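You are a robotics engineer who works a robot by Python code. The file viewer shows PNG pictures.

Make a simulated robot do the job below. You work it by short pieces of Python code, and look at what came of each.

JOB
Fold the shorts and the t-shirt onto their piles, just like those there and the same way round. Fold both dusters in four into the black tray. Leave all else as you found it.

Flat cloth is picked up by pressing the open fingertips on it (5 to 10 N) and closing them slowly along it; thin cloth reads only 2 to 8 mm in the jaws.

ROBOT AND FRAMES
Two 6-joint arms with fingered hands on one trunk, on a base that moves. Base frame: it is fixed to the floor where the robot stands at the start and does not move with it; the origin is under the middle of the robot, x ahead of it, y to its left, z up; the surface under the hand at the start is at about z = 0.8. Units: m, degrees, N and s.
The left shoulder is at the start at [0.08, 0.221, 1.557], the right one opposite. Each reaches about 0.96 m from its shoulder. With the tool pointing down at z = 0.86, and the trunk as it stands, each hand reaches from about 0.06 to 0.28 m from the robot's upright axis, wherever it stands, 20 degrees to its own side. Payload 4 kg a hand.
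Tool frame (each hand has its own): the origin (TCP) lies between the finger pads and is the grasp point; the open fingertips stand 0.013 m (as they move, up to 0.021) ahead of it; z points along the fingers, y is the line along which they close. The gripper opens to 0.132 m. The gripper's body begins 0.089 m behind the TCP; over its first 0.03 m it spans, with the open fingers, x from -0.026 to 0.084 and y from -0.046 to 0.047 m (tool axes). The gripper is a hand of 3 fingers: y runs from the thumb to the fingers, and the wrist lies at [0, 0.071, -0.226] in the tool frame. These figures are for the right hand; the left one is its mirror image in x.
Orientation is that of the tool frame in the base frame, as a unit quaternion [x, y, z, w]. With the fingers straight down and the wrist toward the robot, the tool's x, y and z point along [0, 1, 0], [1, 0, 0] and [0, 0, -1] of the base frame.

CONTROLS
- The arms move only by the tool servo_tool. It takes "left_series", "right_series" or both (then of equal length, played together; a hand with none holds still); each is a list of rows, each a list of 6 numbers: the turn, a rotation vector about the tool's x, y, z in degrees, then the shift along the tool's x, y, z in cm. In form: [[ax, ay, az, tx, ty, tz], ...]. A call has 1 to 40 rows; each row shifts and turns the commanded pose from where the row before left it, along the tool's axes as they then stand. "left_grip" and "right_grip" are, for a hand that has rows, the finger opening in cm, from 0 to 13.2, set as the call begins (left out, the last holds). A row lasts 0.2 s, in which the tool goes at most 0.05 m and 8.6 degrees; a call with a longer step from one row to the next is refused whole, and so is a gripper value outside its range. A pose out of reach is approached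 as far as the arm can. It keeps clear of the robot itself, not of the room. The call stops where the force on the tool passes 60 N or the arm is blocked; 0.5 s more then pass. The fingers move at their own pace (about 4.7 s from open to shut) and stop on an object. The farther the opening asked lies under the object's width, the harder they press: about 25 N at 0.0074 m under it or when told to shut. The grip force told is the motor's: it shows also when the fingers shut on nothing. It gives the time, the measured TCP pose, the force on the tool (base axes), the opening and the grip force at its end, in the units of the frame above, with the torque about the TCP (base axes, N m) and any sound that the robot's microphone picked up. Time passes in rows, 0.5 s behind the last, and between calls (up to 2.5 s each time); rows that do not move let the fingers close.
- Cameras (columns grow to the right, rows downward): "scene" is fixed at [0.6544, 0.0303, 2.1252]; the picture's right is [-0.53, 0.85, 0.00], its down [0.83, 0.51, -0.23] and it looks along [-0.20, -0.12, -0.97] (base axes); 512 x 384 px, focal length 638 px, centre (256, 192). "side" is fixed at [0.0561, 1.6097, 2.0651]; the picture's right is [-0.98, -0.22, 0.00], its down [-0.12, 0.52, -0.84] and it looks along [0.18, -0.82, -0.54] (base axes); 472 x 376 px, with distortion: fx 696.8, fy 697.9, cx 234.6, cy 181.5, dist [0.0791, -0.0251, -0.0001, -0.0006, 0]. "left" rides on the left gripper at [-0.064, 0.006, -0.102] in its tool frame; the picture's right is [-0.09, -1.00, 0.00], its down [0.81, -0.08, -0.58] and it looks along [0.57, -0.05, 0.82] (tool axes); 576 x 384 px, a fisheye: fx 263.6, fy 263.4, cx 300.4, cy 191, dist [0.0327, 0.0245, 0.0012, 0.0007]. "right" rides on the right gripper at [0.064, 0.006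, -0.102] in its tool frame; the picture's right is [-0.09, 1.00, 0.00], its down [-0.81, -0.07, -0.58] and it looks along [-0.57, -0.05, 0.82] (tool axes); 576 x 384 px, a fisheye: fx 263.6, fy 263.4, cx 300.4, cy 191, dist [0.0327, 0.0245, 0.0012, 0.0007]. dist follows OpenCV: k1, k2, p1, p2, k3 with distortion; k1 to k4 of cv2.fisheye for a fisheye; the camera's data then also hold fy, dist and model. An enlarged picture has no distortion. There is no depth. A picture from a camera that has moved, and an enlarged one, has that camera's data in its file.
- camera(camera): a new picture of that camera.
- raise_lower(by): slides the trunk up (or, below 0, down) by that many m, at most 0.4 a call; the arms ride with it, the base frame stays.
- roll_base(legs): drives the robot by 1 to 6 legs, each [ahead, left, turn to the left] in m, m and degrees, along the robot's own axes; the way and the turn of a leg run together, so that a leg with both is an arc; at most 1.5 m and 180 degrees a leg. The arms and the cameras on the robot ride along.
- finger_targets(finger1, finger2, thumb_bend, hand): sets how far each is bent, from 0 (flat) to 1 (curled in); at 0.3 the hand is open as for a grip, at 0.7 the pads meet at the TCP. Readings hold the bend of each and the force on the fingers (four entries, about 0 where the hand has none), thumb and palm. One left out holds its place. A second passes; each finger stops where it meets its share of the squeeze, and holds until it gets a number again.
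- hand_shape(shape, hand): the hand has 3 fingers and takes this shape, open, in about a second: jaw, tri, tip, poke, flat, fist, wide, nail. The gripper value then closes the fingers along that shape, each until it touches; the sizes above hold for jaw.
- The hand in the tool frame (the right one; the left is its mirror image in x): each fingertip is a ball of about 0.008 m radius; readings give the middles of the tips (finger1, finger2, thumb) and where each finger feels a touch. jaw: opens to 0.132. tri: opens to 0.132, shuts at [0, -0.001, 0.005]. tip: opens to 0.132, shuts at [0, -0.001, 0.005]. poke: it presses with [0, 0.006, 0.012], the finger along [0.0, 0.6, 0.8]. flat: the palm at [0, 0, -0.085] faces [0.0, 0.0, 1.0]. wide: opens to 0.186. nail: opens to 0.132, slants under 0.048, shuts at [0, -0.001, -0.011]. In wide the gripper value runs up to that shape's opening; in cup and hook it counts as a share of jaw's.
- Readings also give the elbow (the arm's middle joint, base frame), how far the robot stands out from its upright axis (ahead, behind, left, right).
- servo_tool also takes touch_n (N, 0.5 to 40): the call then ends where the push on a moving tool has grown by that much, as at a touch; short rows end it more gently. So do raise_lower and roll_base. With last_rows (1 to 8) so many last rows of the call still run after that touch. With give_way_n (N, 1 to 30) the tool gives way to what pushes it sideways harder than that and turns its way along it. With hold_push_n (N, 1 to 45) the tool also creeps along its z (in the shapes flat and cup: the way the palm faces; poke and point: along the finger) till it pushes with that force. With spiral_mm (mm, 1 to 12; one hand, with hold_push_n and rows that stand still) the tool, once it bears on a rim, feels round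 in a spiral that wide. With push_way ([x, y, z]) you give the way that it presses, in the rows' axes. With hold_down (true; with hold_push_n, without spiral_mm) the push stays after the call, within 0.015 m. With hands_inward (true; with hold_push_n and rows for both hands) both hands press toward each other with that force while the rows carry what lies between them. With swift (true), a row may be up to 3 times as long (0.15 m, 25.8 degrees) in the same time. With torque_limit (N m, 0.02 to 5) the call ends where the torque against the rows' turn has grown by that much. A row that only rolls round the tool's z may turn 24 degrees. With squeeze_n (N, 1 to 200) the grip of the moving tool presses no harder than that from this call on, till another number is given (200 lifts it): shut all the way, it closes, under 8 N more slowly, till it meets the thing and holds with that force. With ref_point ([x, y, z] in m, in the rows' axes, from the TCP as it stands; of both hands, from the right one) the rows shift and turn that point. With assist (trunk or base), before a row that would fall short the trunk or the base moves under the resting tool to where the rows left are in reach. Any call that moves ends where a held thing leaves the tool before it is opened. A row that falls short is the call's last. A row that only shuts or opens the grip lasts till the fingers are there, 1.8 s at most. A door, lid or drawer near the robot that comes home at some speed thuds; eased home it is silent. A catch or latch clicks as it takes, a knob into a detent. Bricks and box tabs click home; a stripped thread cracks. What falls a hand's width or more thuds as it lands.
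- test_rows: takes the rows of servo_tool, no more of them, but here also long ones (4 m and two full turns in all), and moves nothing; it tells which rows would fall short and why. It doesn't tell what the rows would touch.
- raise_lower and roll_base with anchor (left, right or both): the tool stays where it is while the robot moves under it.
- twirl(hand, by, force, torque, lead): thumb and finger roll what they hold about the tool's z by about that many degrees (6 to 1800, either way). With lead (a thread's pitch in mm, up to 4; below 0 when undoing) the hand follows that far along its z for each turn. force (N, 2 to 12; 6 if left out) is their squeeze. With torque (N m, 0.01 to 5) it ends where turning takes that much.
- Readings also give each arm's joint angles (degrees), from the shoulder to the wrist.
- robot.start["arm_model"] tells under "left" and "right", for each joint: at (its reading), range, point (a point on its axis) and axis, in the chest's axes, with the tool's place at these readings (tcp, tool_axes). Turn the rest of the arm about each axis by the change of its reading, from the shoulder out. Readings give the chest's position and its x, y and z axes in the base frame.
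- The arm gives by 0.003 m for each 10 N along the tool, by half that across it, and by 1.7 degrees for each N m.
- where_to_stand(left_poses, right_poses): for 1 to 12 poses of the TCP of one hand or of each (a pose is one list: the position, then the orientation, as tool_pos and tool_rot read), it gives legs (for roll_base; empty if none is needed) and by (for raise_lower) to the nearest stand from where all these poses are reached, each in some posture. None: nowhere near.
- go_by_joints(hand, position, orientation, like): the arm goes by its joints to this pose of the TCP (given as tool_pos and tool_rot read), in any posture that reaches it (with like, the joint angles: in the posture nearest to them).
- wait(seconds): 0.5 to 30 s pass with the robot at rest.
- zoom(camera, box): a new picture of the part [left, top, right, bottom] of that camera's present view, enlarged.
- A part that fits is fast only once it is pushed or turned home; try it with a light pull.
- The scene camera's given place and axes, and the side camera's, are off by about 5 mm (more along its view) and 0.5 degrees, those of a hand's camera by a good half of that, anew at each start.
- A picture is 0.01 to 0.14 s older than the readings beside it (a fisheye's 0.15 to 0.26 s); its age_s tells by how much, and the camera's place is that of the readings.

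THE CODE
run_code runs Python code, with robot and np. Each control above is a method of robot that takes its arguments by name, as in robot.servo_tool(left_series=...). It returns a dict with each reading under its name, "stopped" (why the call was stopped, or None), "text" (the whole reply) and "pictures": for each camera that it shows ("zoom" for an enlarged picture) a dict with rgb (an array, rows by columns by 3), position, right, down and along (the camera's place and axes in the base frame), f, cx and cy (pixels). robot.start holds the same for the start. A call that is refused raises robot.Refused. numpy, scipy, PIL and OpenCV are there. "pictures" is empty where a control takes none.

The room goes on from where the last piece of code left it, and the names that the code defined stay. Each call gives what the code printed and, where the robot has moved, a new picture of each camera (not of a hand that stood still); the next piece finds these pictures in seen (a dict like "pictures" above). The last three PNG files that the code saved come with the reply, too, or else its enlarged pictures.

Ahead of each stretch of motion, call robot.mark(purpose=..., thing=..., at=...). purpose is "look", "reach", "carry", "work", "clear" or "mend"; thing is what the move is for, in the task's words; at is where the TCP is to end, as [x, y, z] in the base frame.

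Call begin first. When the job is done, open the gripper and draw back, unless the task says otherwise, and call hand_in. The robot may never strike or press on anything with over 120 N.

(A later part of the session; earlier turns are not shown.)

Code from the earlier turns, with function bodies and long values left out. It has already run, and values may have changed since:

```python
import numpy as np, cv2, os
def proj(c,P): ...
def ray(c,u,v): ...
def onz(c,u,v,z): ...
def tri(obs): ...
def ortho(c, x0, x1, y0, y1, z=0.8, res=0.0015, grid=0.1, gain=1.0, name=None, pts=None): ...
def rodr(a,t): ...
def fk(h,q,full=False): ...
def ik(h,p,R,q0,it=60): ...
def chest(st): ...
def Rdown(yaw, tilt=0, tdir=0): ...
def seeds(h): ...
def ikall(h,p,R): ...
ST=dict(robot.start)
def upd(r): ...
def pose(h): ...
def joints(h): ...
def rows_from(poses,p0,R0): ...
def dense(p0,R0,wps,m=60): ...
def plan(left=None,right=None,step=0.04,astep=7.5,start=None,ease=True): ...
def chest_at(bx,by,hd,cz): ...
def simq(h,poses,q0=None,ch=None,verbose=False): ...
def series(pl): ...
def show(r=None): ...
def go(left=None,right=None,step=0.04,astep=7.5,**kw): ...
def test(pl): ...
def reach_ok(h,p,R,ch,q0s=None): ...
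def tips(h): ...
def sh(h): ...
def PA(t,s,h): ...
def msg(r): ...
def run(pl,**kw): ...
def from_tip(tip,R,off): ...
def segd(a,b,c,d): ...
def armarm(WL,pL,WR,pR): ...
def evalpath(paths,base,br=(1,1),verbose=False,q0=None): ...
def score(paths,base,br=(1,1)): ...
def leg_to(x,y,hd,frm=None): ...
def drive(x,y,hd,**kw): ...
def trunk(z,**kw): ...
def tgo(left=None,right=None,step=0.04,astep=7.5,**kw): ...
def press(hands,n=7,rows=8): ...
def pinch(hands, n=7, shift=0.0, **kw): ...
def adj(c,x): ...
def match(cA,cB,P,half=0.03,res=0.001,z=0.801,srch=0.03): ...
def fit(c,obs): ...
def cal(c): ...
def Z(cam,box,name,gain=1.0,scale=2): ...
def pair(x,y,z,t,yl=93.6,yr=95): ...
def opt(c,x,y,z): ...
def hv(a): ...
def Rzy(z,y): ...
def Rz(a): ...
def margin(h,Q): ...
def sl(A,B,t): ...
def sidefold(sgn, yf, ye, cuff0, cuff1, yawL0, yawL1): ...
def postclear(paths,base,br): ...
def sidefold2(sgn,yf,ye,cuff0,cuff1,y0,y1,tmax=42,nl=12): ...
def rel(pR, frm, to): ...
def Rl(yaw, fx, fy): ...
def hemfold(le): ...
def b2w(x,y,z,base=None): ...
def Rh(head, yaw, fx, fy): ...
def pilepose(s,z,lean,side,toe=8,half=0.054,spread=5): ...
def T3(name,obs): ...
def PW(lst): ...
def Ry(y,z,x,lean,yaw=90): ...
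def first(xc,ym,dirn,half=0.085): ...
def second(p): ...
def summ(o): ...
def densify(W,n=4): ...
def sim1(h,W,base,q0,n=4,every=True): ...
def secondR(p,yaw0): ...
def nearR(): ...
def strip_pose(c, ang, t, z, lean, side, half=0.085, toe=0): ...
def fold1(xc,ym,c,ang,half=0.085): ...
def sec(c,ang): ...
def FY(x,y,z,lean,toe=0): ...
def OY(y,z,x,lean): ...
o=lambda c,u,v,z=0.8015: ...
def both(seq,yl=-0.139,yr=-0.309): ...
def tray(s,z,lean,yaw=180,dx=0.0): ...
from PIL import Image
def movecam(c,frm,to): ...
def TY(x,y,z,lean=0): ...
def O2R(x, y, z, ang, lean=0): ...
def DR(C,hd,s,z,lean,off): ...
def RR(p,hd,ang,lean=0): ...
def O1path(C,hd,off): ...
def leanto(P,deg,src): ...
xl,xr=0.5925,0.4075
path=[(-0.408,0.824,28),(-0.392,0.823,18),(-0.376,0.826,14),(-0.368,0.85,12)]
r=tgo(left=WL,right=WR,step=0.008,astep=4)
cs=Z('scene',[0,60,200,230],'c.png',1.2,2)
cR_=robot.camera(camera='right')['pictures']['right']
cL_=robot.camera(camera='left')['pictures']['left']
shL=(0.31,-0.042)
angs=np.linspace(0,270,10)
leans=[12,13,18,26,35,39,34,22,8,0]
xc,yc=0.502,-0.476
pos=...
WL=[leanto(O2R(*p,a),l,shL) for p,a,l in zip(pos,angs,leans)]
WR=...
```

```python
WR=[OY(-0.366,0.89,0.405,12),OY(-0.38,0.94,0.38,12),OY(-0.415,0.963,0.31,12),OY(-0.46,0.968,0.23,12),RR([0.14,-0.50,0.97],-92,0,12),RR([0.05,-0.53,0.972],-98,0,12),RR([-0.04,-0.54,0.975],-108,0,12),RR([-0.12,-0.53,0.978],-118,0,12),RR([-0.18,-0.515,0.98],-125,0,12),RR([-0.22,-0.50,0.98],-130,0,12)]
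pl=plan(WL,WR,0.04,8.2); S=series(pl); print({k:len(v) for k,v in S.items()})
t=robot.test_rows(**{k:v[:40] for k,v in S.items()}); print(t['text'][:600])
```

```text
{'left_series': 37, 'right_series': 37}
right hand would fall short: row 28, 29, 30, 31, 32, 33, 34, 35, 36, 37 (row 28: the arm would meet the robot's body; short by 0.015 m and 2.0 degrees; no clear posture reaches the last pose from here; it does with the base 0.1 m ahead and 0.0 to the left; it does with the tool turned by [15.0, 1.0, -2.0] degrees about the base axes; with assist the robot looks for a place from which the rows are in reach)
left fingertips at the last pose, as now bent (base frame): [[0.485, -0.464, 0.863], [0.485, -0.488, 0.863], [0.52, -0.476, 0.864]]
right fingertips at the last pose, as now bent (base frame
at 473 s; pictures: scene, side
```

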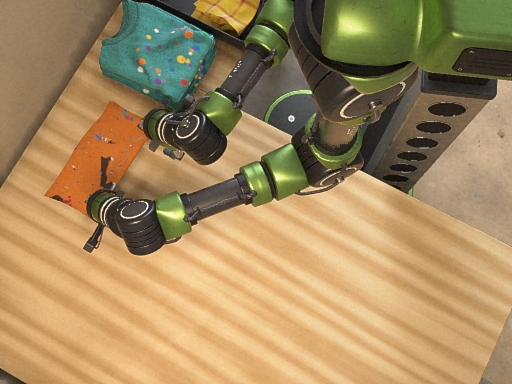

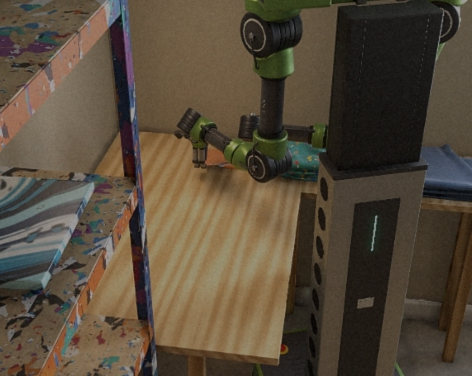

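```python
WR=[OY(-0.366,0.89,0.405,12),OY(-0.38,0.94,0.38,12),OY(-0.415,0.963,0.31,10),OY(-0.46,0.968,0.23,8),RR([0.14,-0.505,0.97],-94,0,5),RR([0.05,-0.54,0.97],-102,0,2),RR([-0.04,-0.555,0.97],-113,0,0),RR([-0.12,-0.55,0.97],-124,0,-2),RR([-0.18,-0.54,0.97],-132,0,-3),RR([-0.22,-0.53,0.97],-138,0,-3)]
q,E,Wp=simq('right',WR,verbose=True)
pl=plan(WL,WR,0.04,8.2); S=series(pl); print({k:len(v) for k,v in S.items()})
t=robot.test_rows(**{k:v[:40] for k,v in S.items()}); print(t['text'][:600])
```

```text
[ 0.405 -0.366  0.89 ] [-63  15  83 -52 -92 -97] 0.0 elb [ 0.06 -0.23  1.09] wr [ 0.4  -0.25  1.1 ]
[ 0.38 -0.38  0.94] [ -61   12   95  -52  -96 -106] 0.0 elb [ 0.04 -0.24  1.09] wr [ 0.38 -0.26  1.15]
[ 0.31  -0.415  0.963] [ -54    3  110  -49  -96 -115] 0.0001 elb [-0.01 -0.24  1.08] wr [ 0.31 -0.31  1.17]
[ 0.23  -0.46   0.968] [ -42   -5  121  -43  -91 -124] 0.0 elb [-0.07 -0.23  1.07] wr [ 0.23 -0.36  1.18]
[ 0.14  -0.505  0.97 ] [ -24  -11  128  -34  -86 -134] 0.0 elb [-0.1  -0.2   1.07] wr [ 0.15 -0.42  1.19]
[ 0.05 -0.54  0.97] [  -5  -13  130  -26  -83 -143] 0.0 elb [-0.1  -0.18  1.08] wr [ 0.07 -0.46  1.19]
[-0.04  -0.555  0.97 ] [  12  -14  131  -21  -83 -148] 0.0 elb [-0.08 -0.17  1.08] wr [-0.01 -0.49  1.2 ]
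[-0.12 -0.55  0.97] [  28  -13  131  -18  -84 -152] 0.0002 elb [-0.07 -0.18  1.08] wr [-0.09 -0.5   1.2 ]
[-0.18 -0.54  0.97] [  39  -12  130  -15  -84 -156] 0.0001 elb [-0.06 -0.19  1.07] wr [-0.14 -0.5   1.2 ]
[-0.22 -0.53  0.97] [  47  -11  129  -15  -84 -157] 0.0 elb [-0.06 -0.19  1.07] wr [-0.18 -0.49  1.2 ]
{'left_series': 37, 'right_series': 37}
every row is in reach
left fingertips at the last pose, as now bent (base frame): [[0.485, -0.464, 0.863], [0.485, -0.488, 0.863], [0.52, -0.476, 0.864]]
right fingertips at the last pose, as now bent (base frame): [[-0.216, -0.507, 0.965], [-0.2, -0.525, 0.965], [-0.234, -0.54, 0.964]]
at 473 s; pictures: scene, side
```

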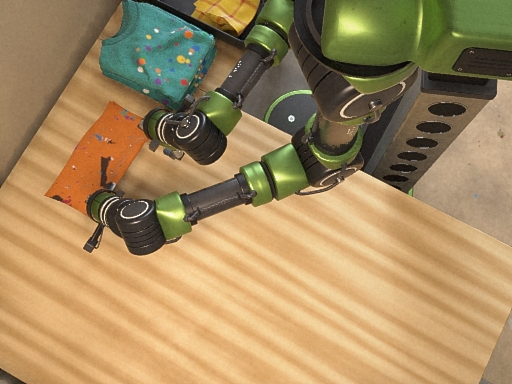

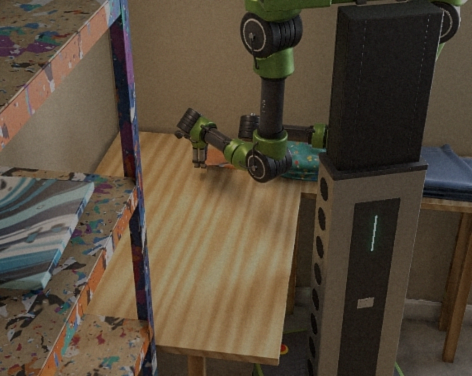

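```python
robot.mark(purpose='reach',thing='orange duster',at=[xc,yc,0.815])
r=run(pl,left_grip=4.2)
print(r['stopped'],pose('right')[0],pose('left')[0],ST['right_contact_force'],ST['left_contact_force'],ST['left_gripper_width'],joints('left'),joints('right'))
cR_=robot.camera(camera='right')['pictures']['right']; cL_=robot.camera(camera='left')['pictures']['left']
ortho(cL_,0.34,0.66,-0.58,-0.37,z=0.803,res=0.0005,grid=0.02,gain=1.2,name='a.png');
Image.fromarray(cR_['rgb']).resize((1152,768),Image.BICUBIC).save('b.png')
```

```text
MSG: left joints allow a turn about the tool's z of: [60.0, -50.0] | right joints allow a turn about the tool's z of: [50.0, -10.0]
None [-0.2205 -0.5278  0.9696] [ 0.5017 -0.4762  0.868 ] [0.2, 0.5, -0.2] [0.9, 0.2, -0.1] 0.042 [  -9.8    8.9   90.   -38.8  -87.  -106.6] [  45.3  -13.7  131.7  -15.6  -84.1 -155.5]
at 481 s; pictures: scene, right, left, side, a.png, b.png
```

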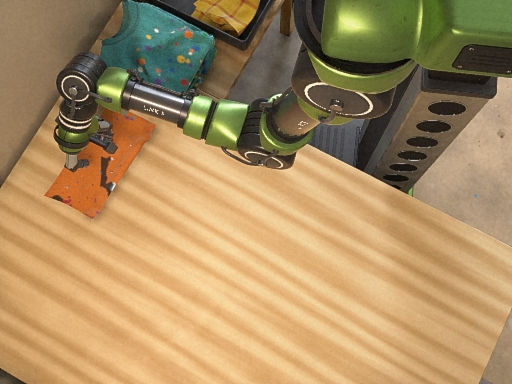

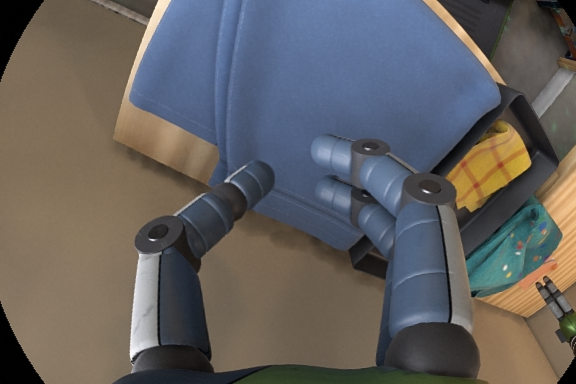

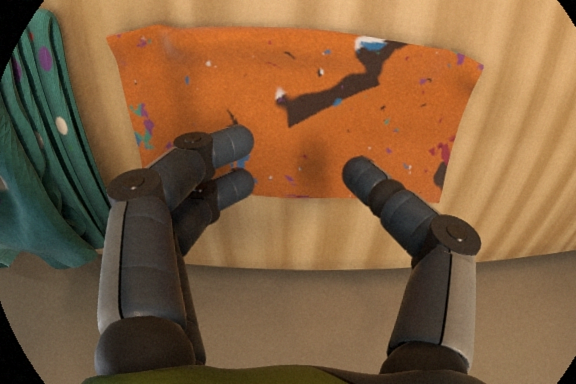

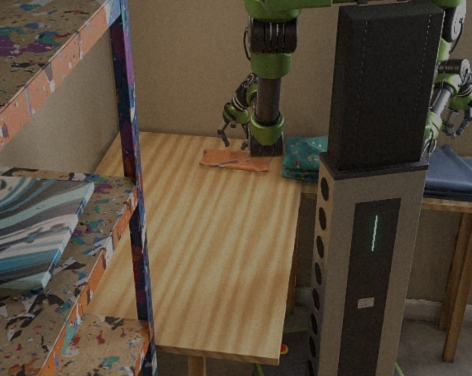

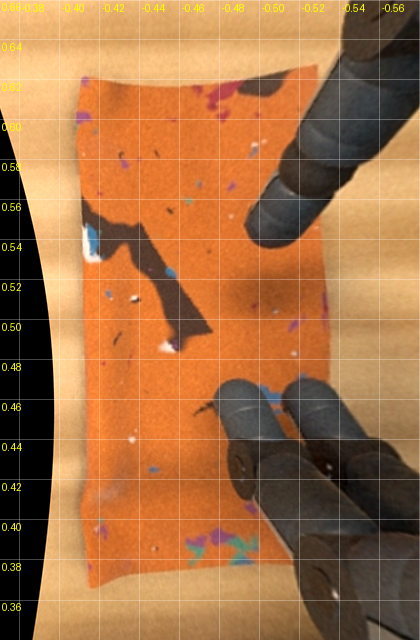

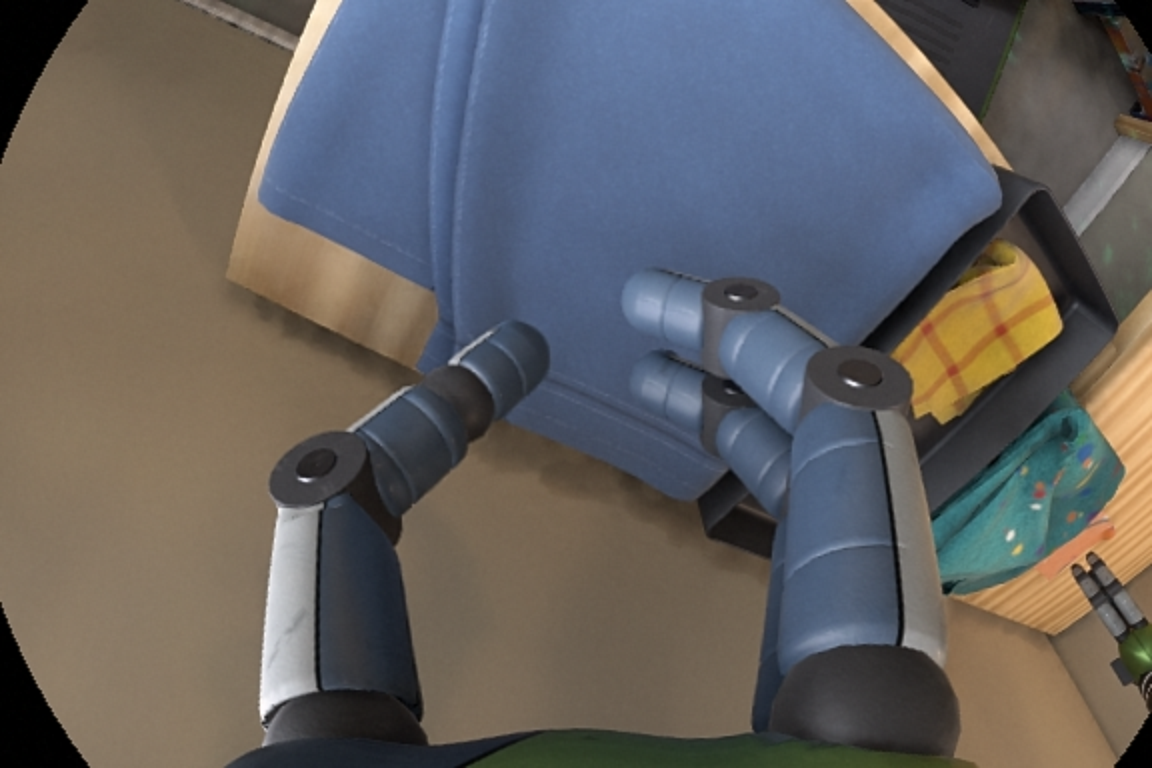

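```python
xc,yc=0.500,-0.474
r=tgo(left=[O2R(xc,yc,0.826,-90)],step=0.02)
r=press(['left'],8); print(r['stopped'],pose('left')[0],ST['left_contact_force'])
robot.mark(purpose='work',thing='orange duster',at=[xc,yc,0.816])
r=pinch(['left'],8,0.0); print(r['stopped'],pose('left')[0],ST['left_contact_force'],ST['left_gripper_width'],ST['left_grasp_force'])
c=robot.camera(camera='left')['pictures']['left']; Image.fromarray(c['rgb']).resize((1152,768),Image.BICUBIC).save('a.png')
Z('side',[180,115,300,195],'c.png',1.8,1.5);
```

```text
MSG: left joints allow a turn about the tool's z of: [60.0, -60.0]
None [ 0.5006 -0.474   0.8159] [0.8, 2.6, 8.6]
None [ 0.5005 -0.4748  0.8152] [-0.6, 1.7, 7.9] 0.0 24.8
at 491 s; pictures: scene, left, side, a.png, c.png
```

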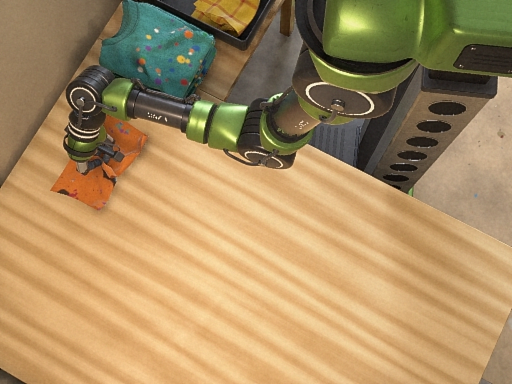

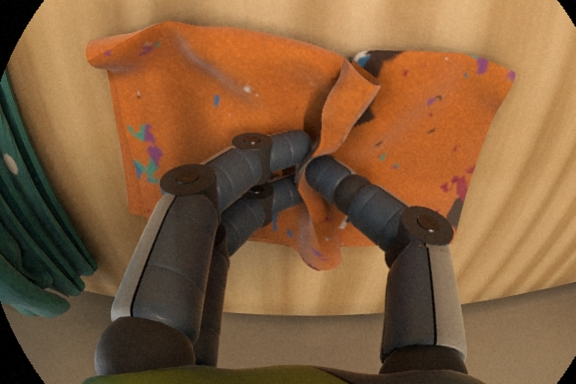

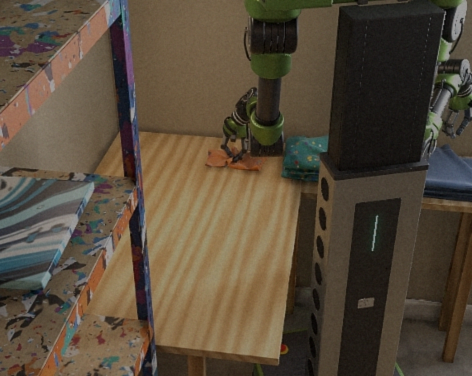

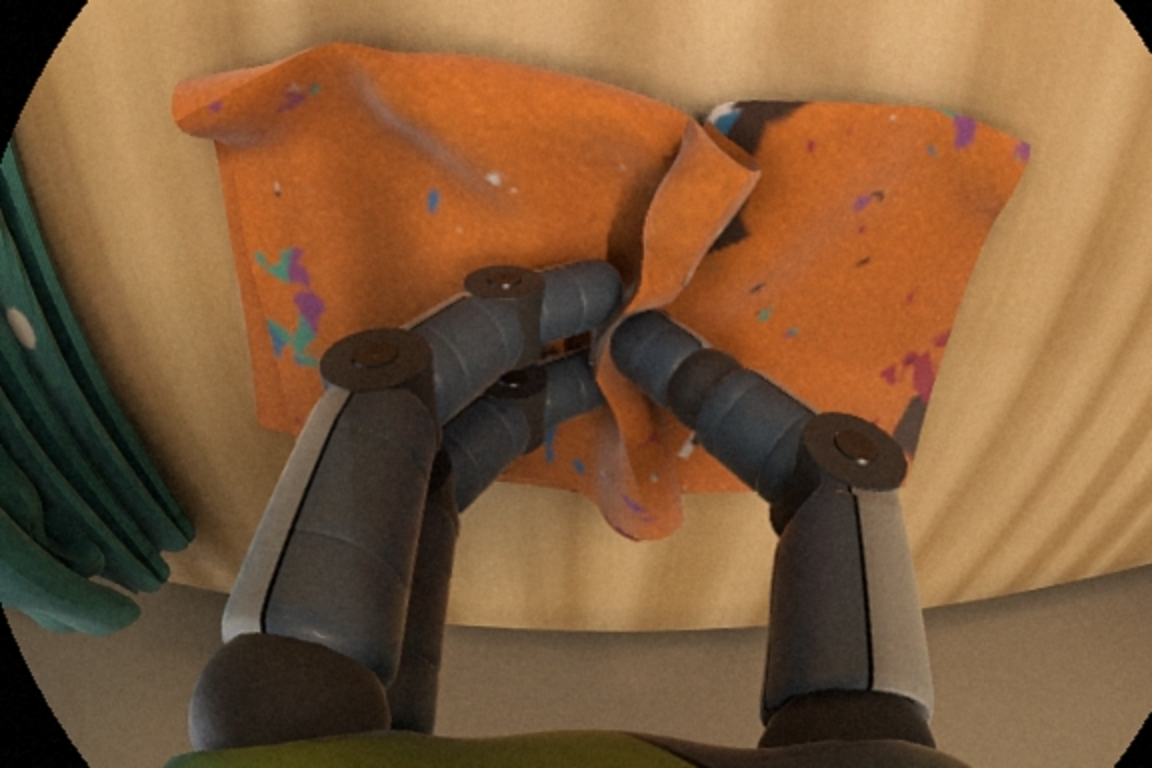

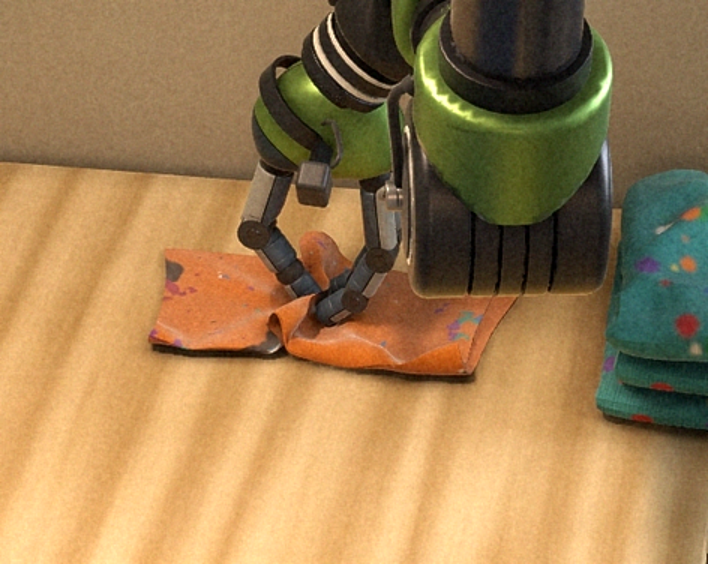

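```python
ortho(c,0.34,0.66,-0.58,-0.37,z=0.803,res=0.0004,grid=0.02,gain=1.3,name='a.png');
Z('left',[60,10,220,230],'b.png',1.4,1.6); Z('left',[400,30,560,260],'c.png',1.4,1.6);
```

```text
at 491 s; pictures: a.png, b.png, c.png
```

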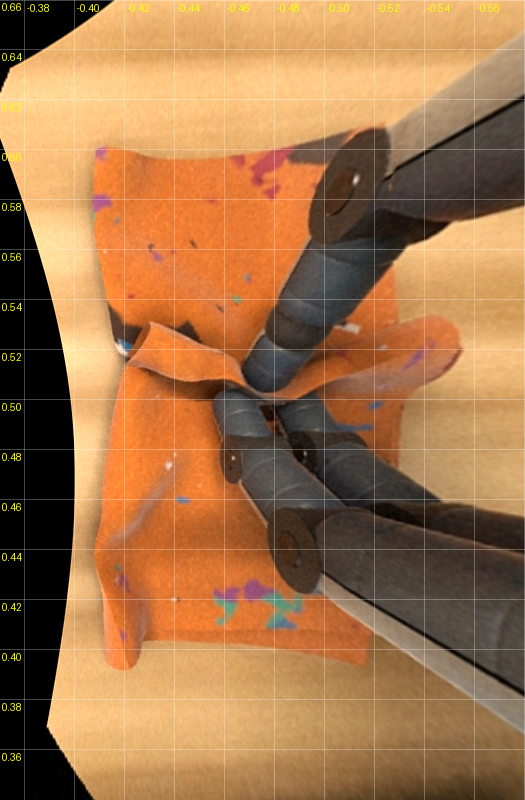

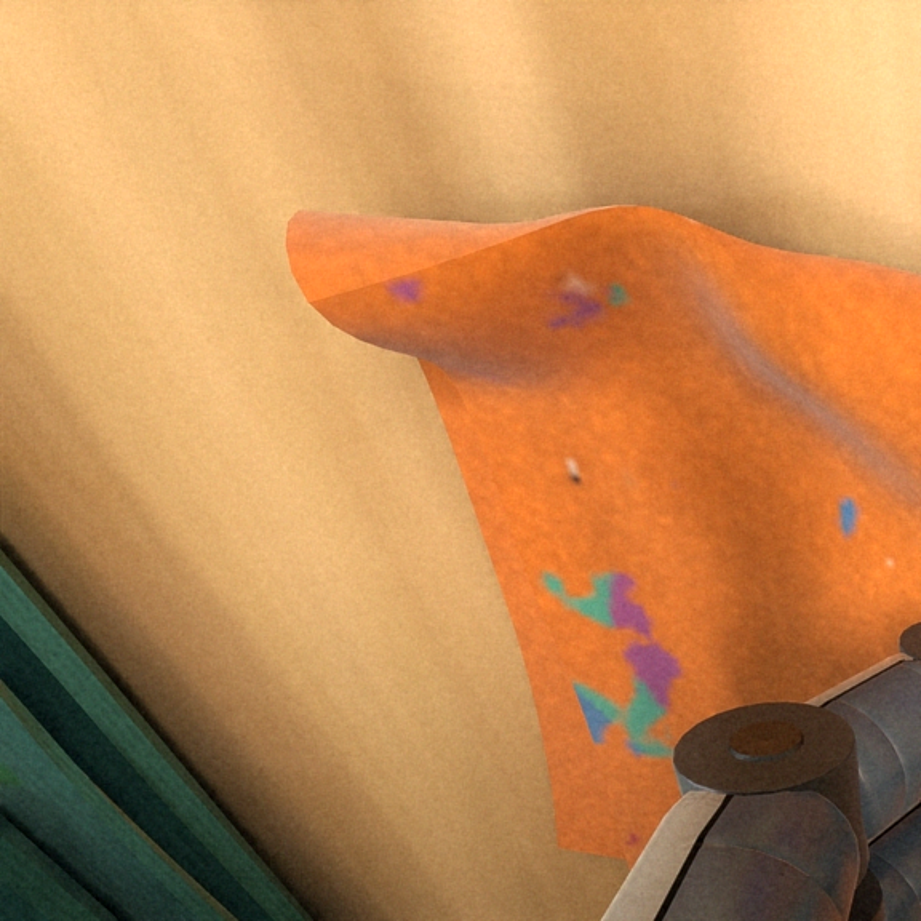

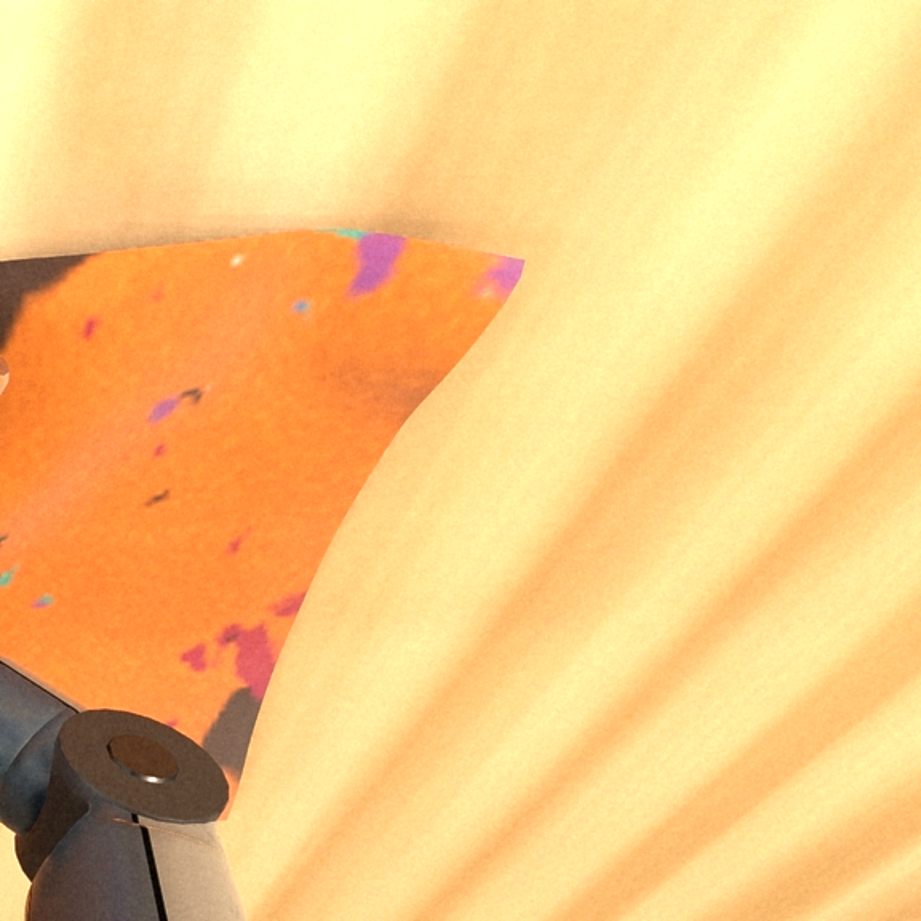

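```python
robot.mark(purpose='carry',thing='orange duster',at=[0.058,-0.60,1.0])
W=[O2R(xc,yc,0.90,-90),O2R(xc-0.005,yc-0.002,0.965,-86)]
r=tgo(left=W,step=0.016)
print(r['stopped'],pose('left')[0],ST['left_contact_force'],ST['left_gripper_width'],ST['left_grasp_force'])
c=robot.camera(camera='left')['pictures']['left']; Image.fromarray(c['rgb']).resize((1152,768),Image.BICUBIC).save('a.png')
Z('side',[190,90,290,180],'c.png',1.8,1.8);
```

```text
MSG: left joints allow a turn about the tool's z of: [50.0, -30.0]
None [ 0.4946 -0.4742  0.961 ] [1.0, -0.1, -0.9] 0.0 24.9
at 494 s; pictures: scene, left, side, a.png, c.png
```

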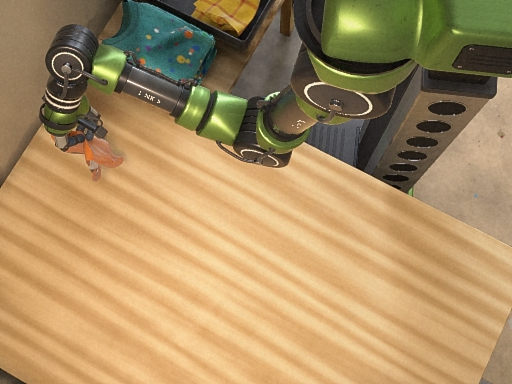

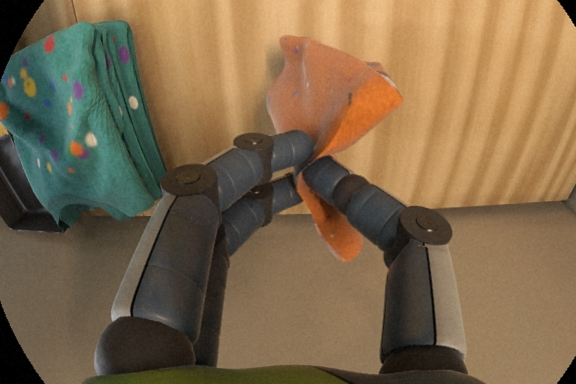

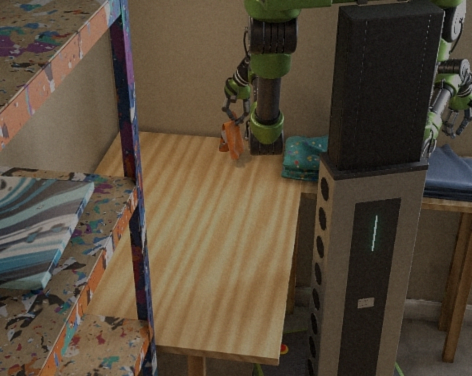

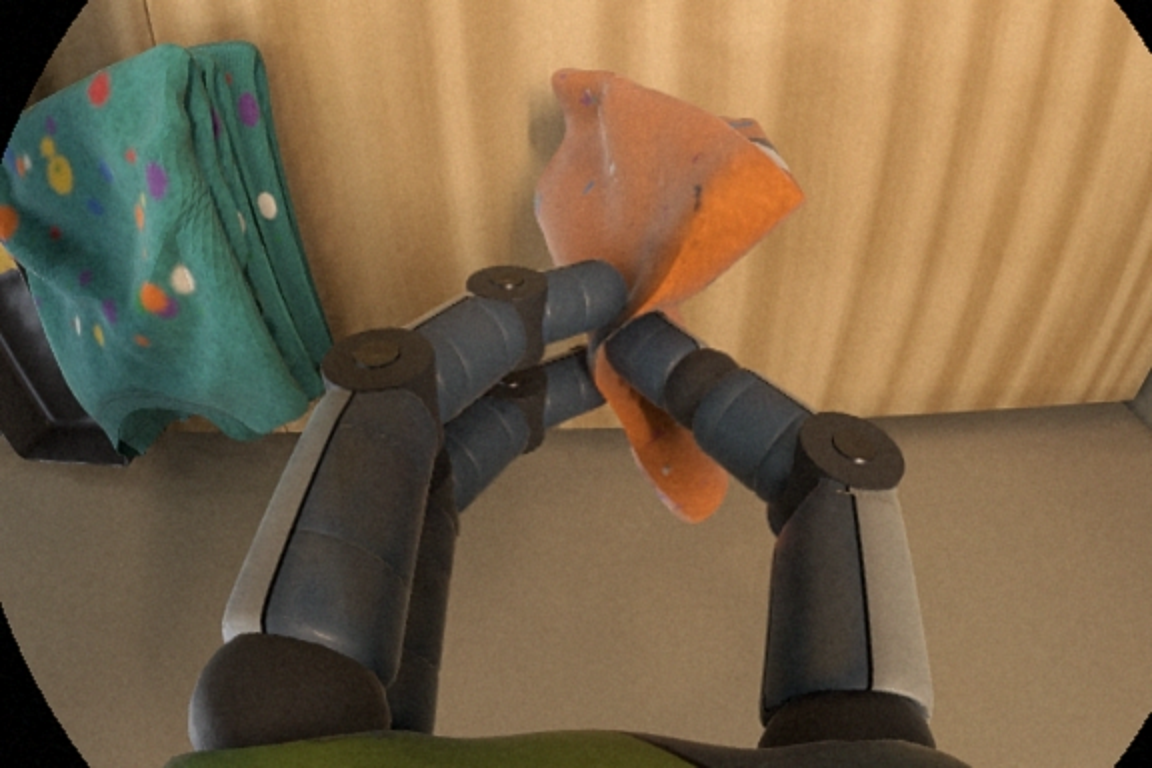

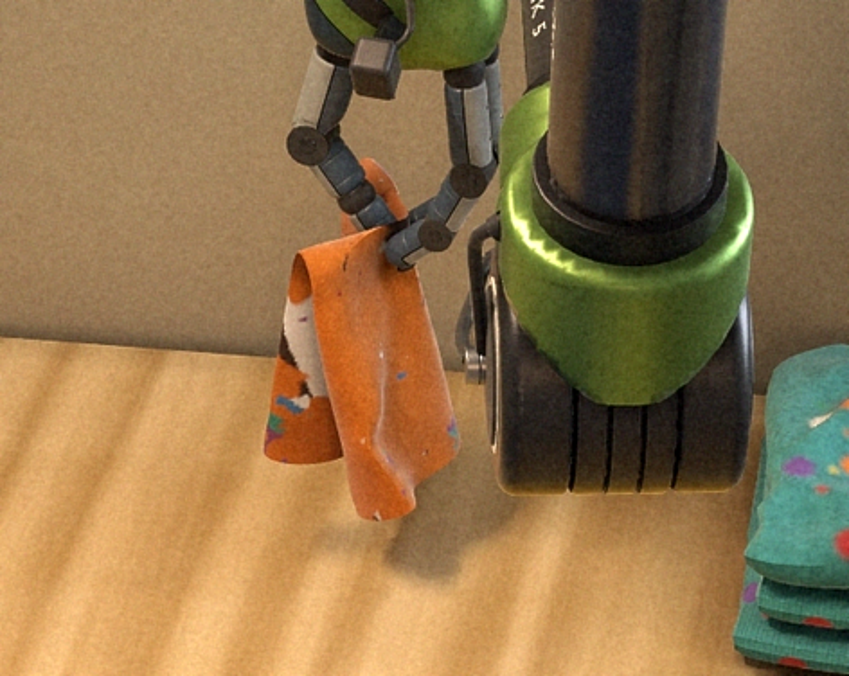

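```python
W=[O2R(0.47,-0.485,1.02,-76,2),O2R(0.41,-0.505,1.045,-60,4),O2R(0.29,-0.54,1.048,-36,8),O2R(0.15,-0.575,1.045,-12,10),tray(0.228,1.025,11,dx=0.012),tray(0.232,0.99,12,dx=0.002),tray(0.235,0.958,14)]
q,E,Wp=simq('left',W,verbose=True)
r=tgo(left=W,step=0.022,astep=4.5)
print(r['stopped'],pose('left')[0],ST['left_contact_force'],ST['left_gripper_width'],ST['left_grasp_force'])
robot.wait(seconds=0.5)
c=robot.camera(camera='left')['pictures']['left']; cl1=c; Image.fromarray(c['rgb']).resize((1152,768),Image.BICUBIC).save('a.png')
c=robot.camera(camera='right')['pictures']['right']; Image.fromarray(c['rgb']).resize((1152,768),Image.BICUBIC).save('b.png')
```

```text
[ 0.47  -0.485  1.02 ] [ -15   13  112  -37 -101 -128] 0.0001 elb [ 0.35 -0.16  1.09] wr [ 0.4  -0.46  1.25]
[ 0.41  -0.505  1.045] [ -22   13  116  -34  -98 -136] 0.0 elb [ 0.33 -0.16  1.09] wr [ 0.35 -0.45  1.27]
[ 0.29  -0.54   1.048] [ -36   13  114  -30  -89 -141] 0.0 elb [ 0.3  -0.16  1.09] wr [ 0.25 -0.45  1.26]
[ 0.15  -0.575  1.045] [ -49   19  104  -27  -80 -148] 0.0 elb [ 0.26 -0.19  1.1 ] wr [ 0.14 -0.47  1.26]
[ 0.069 -0.588  1.025] [ -56   23   93  -28  -73 -148] 0.0001 elb [ 0.23 -0.2   1.12] wr [ 0.06 -0.48  1.23]
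[ 0.059 -0.593  0.99 ] [ -57   23   87  -31  -67 -144] 0.0 elb [ 0.23 -0.19  1.11] wr [ 0.05 -0.48  1.2 ]
[ 0.057 -0.596  0.958] [ -58   21   83  -34  -61 -140] 0.0 elb [ 0.24 -0.19  1.11] wr [ 0.05 -0.47  1.16]
MSG: left joints allow a turn about the tool's z of: [20.0, -100.0]
None [ 0.057  -0.5943  0.9582] [0.4, 0.3, 0.0] 0.0 25.2
at 501 s; pictures: scene, left, side, a.png, b.png
```

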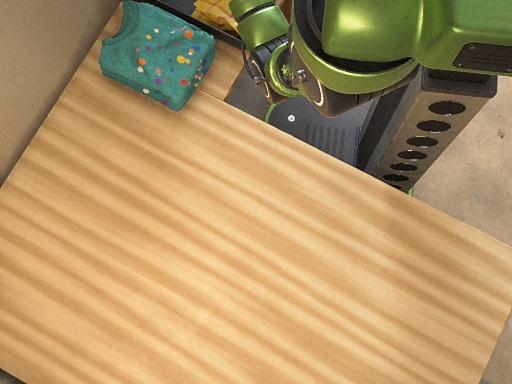

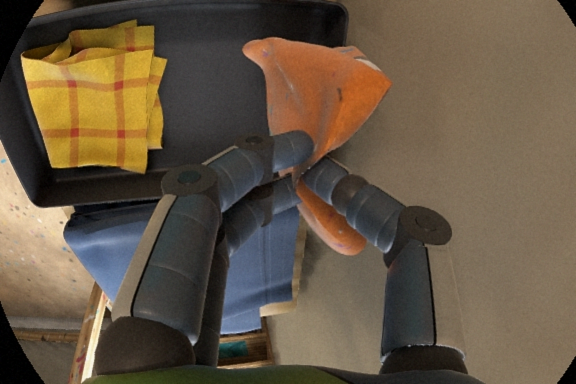

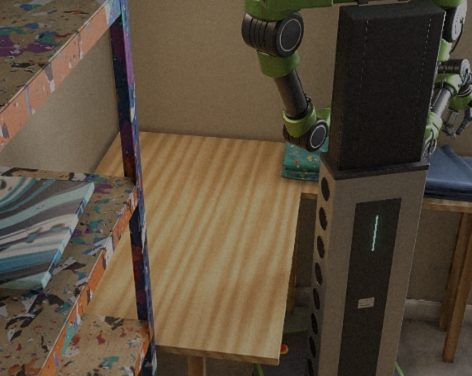

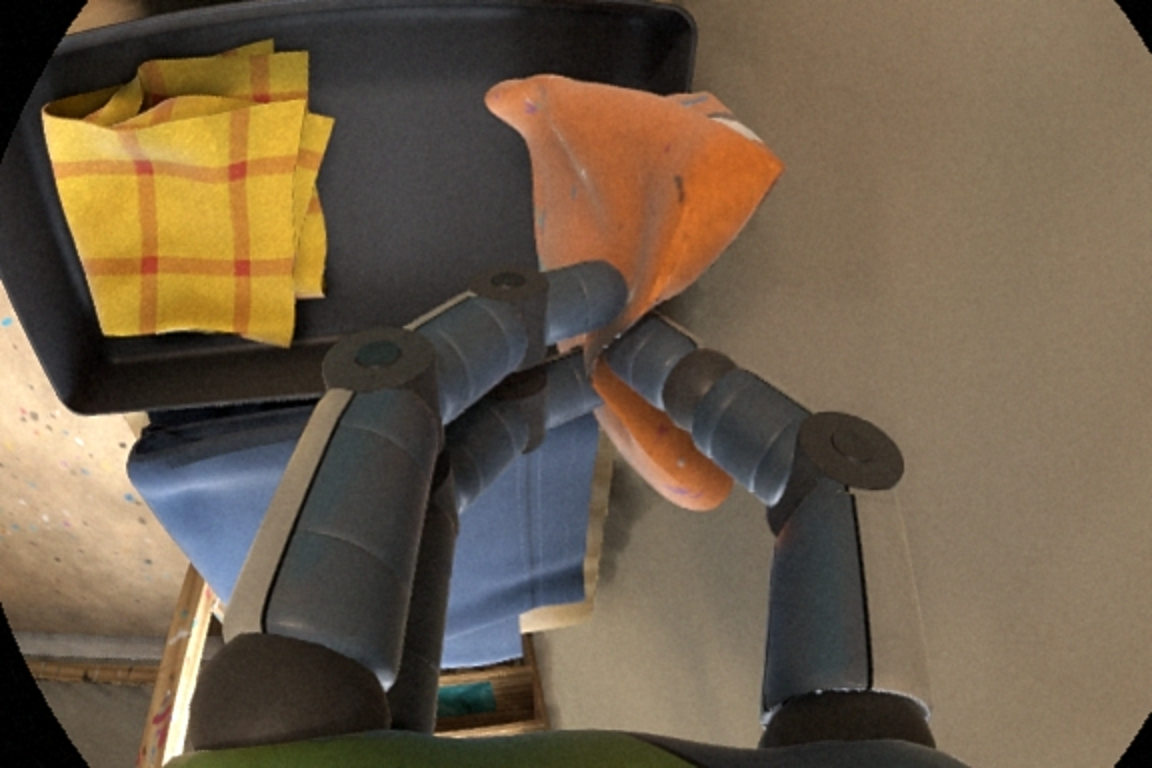

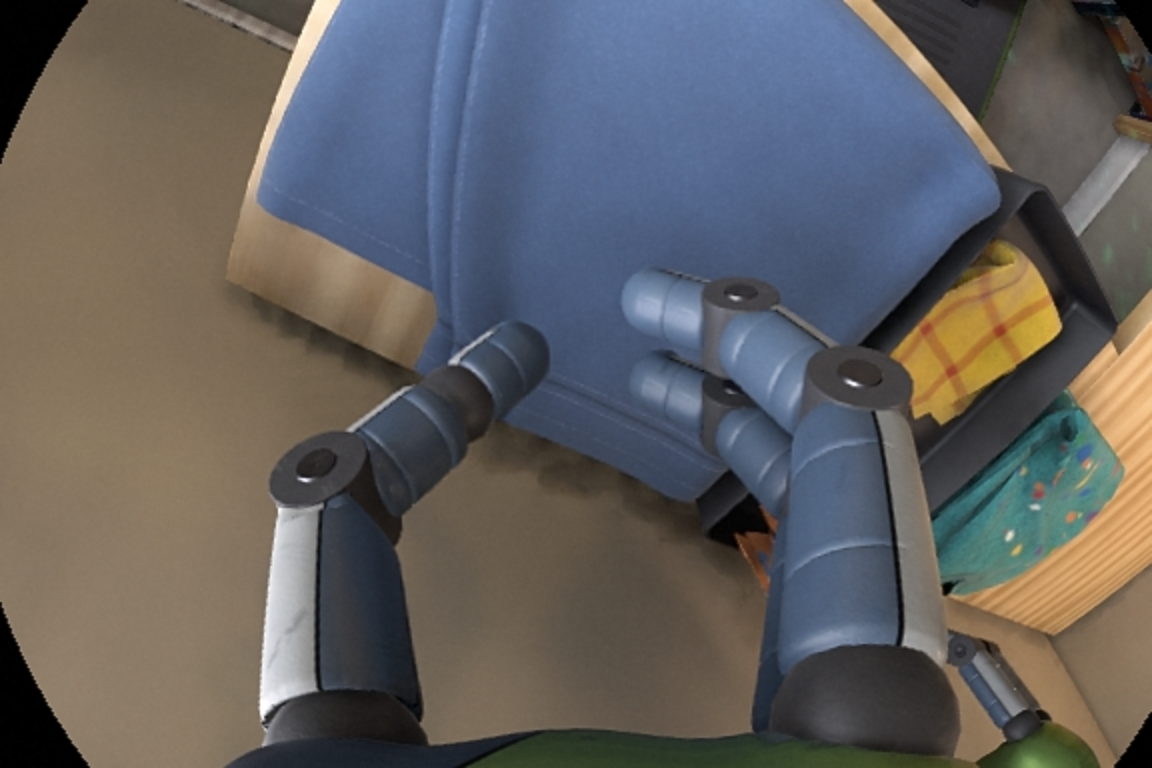

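```python
p0=pose('left')[0]
for n,(u,v) in dict(fingerhalf=(490,98),fh2=(545,76),thumbhalf=(708,94),wing=(785,168),mid=(538,235)).items():
    print(n,[(np.round(o(cl1,u,v,z),3).tolist(),round(float(np.linalg.norm(o(cl1,u,v,z)-p0)),3)) for z in (0.83,0.845,0.86,0.88,0.94)])
Z('right',[340,230,400,300],'b.png',2.0,1.5); Z('left',[225,10,405,150],'a.png',1.4,1.8);
```

```text
fingerhalf [([0.099, -0.573, 0.83], 0.137), ([0.101, -0.572, 0.845], 0.123), ([0.102, -0.571, 0.86], 0.11), ([0.104, -0.57, 0.88], 0.094), ([0.109, -0.567, 0.94], 0.062)]
fh2 [([0.11, -0.594, 0.83], 0.139), ([0.111, -0.592, 0.845], 0.125), ([0.111, -0.59, 0.86], 0.112), ([0.112, -0.587, 0.88], 0.096), ([0.115, -0.577, 0.94], 0.063)]
thumbhalf [([0.113, -0.667, 0.83], 0.157), ([0.113, -0.659, 0.845], 0.142), ([0.114, -0.652, 0.86], 0.127), ([0.114, -0.643, 0.88], 0.108), ([0.116, -0.614, 0.94], 0.065)]
wing [([0.085, -0.716, 0.83], 0.179), ([0.088, -0.706, 0.845], 0.162), ([0.09, -0.695, 0.86], 0.145), ([0.093, -0.681, 0.88], 0.122), ([0.102, -0.64, 0.94], 0.066)]
mid [([0.04, -0.599, 0.83], 0.129), ([0.045, -0.596, 0.845], 0.114), ([0.051, -0.594, 0.86], 0.098), ([0.058, -0.59, 0.88], 0.078), ([0.079, -0.58, 0.94], 0.032)]
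at 501 s; pictures: b.png, a.png
```

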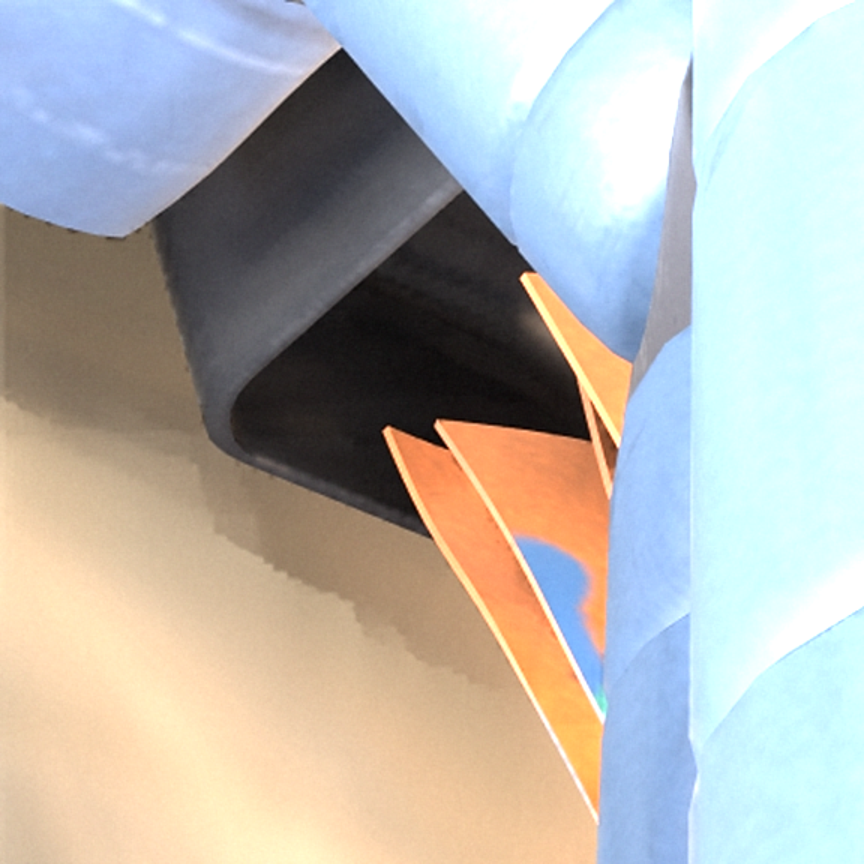

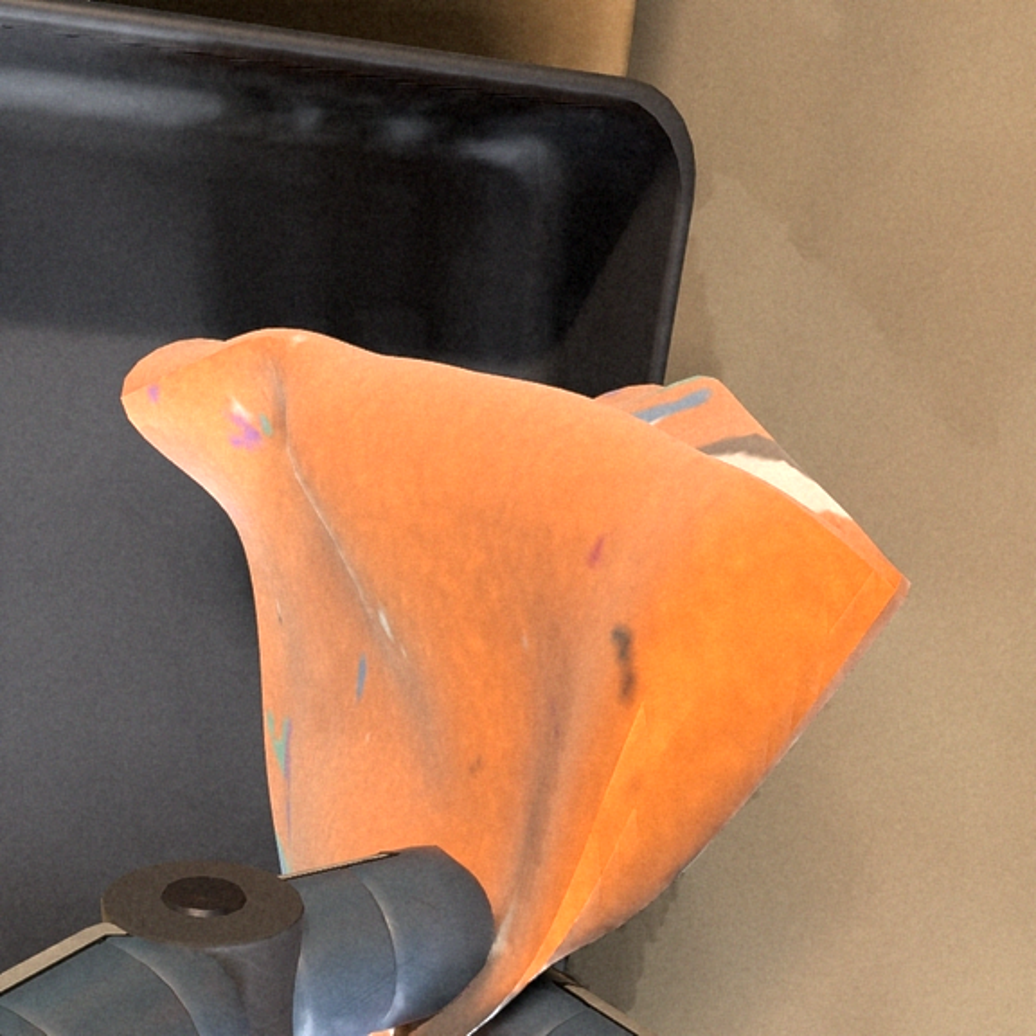

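```python
W=[tray(0.228,0.94,15),tray(0.236,0.933,22),tray(0.246,0.924,30),tray(0.24,0.908,33),tray(0.222,0.888,34)]
robot.mark(purpose='work',thing='orange duster',at=list(tray(0.172,0.843,32)[0]))
r=tgo(left=W,step=0.008,astep=2.5)
print(r['stopped'],pose('left')[0],ST['left_contact_force'],ST['left_gripper_width'],ST['left_grasp_force'])
robot.wait(seconds=0.5)
c=robot.camera(camera='left')['pictures']['left']; cl2=c; Image.fromarray(c['rgb']).resize((1152,768),Image.BICUBIC).save('a.png')
Z('right',[340,200,440,300],'b.png',1.5,1.5);
```

```text
MSG: left joints allow a turn about the tool's z of: [30.0, -310.0]
None [ 0.0561 -0.5827  0.8883] [1.1, -0.5, -0.3] 0.0 24.6
at 505 s; pictures: scene, left, side, a.png, b.png
```

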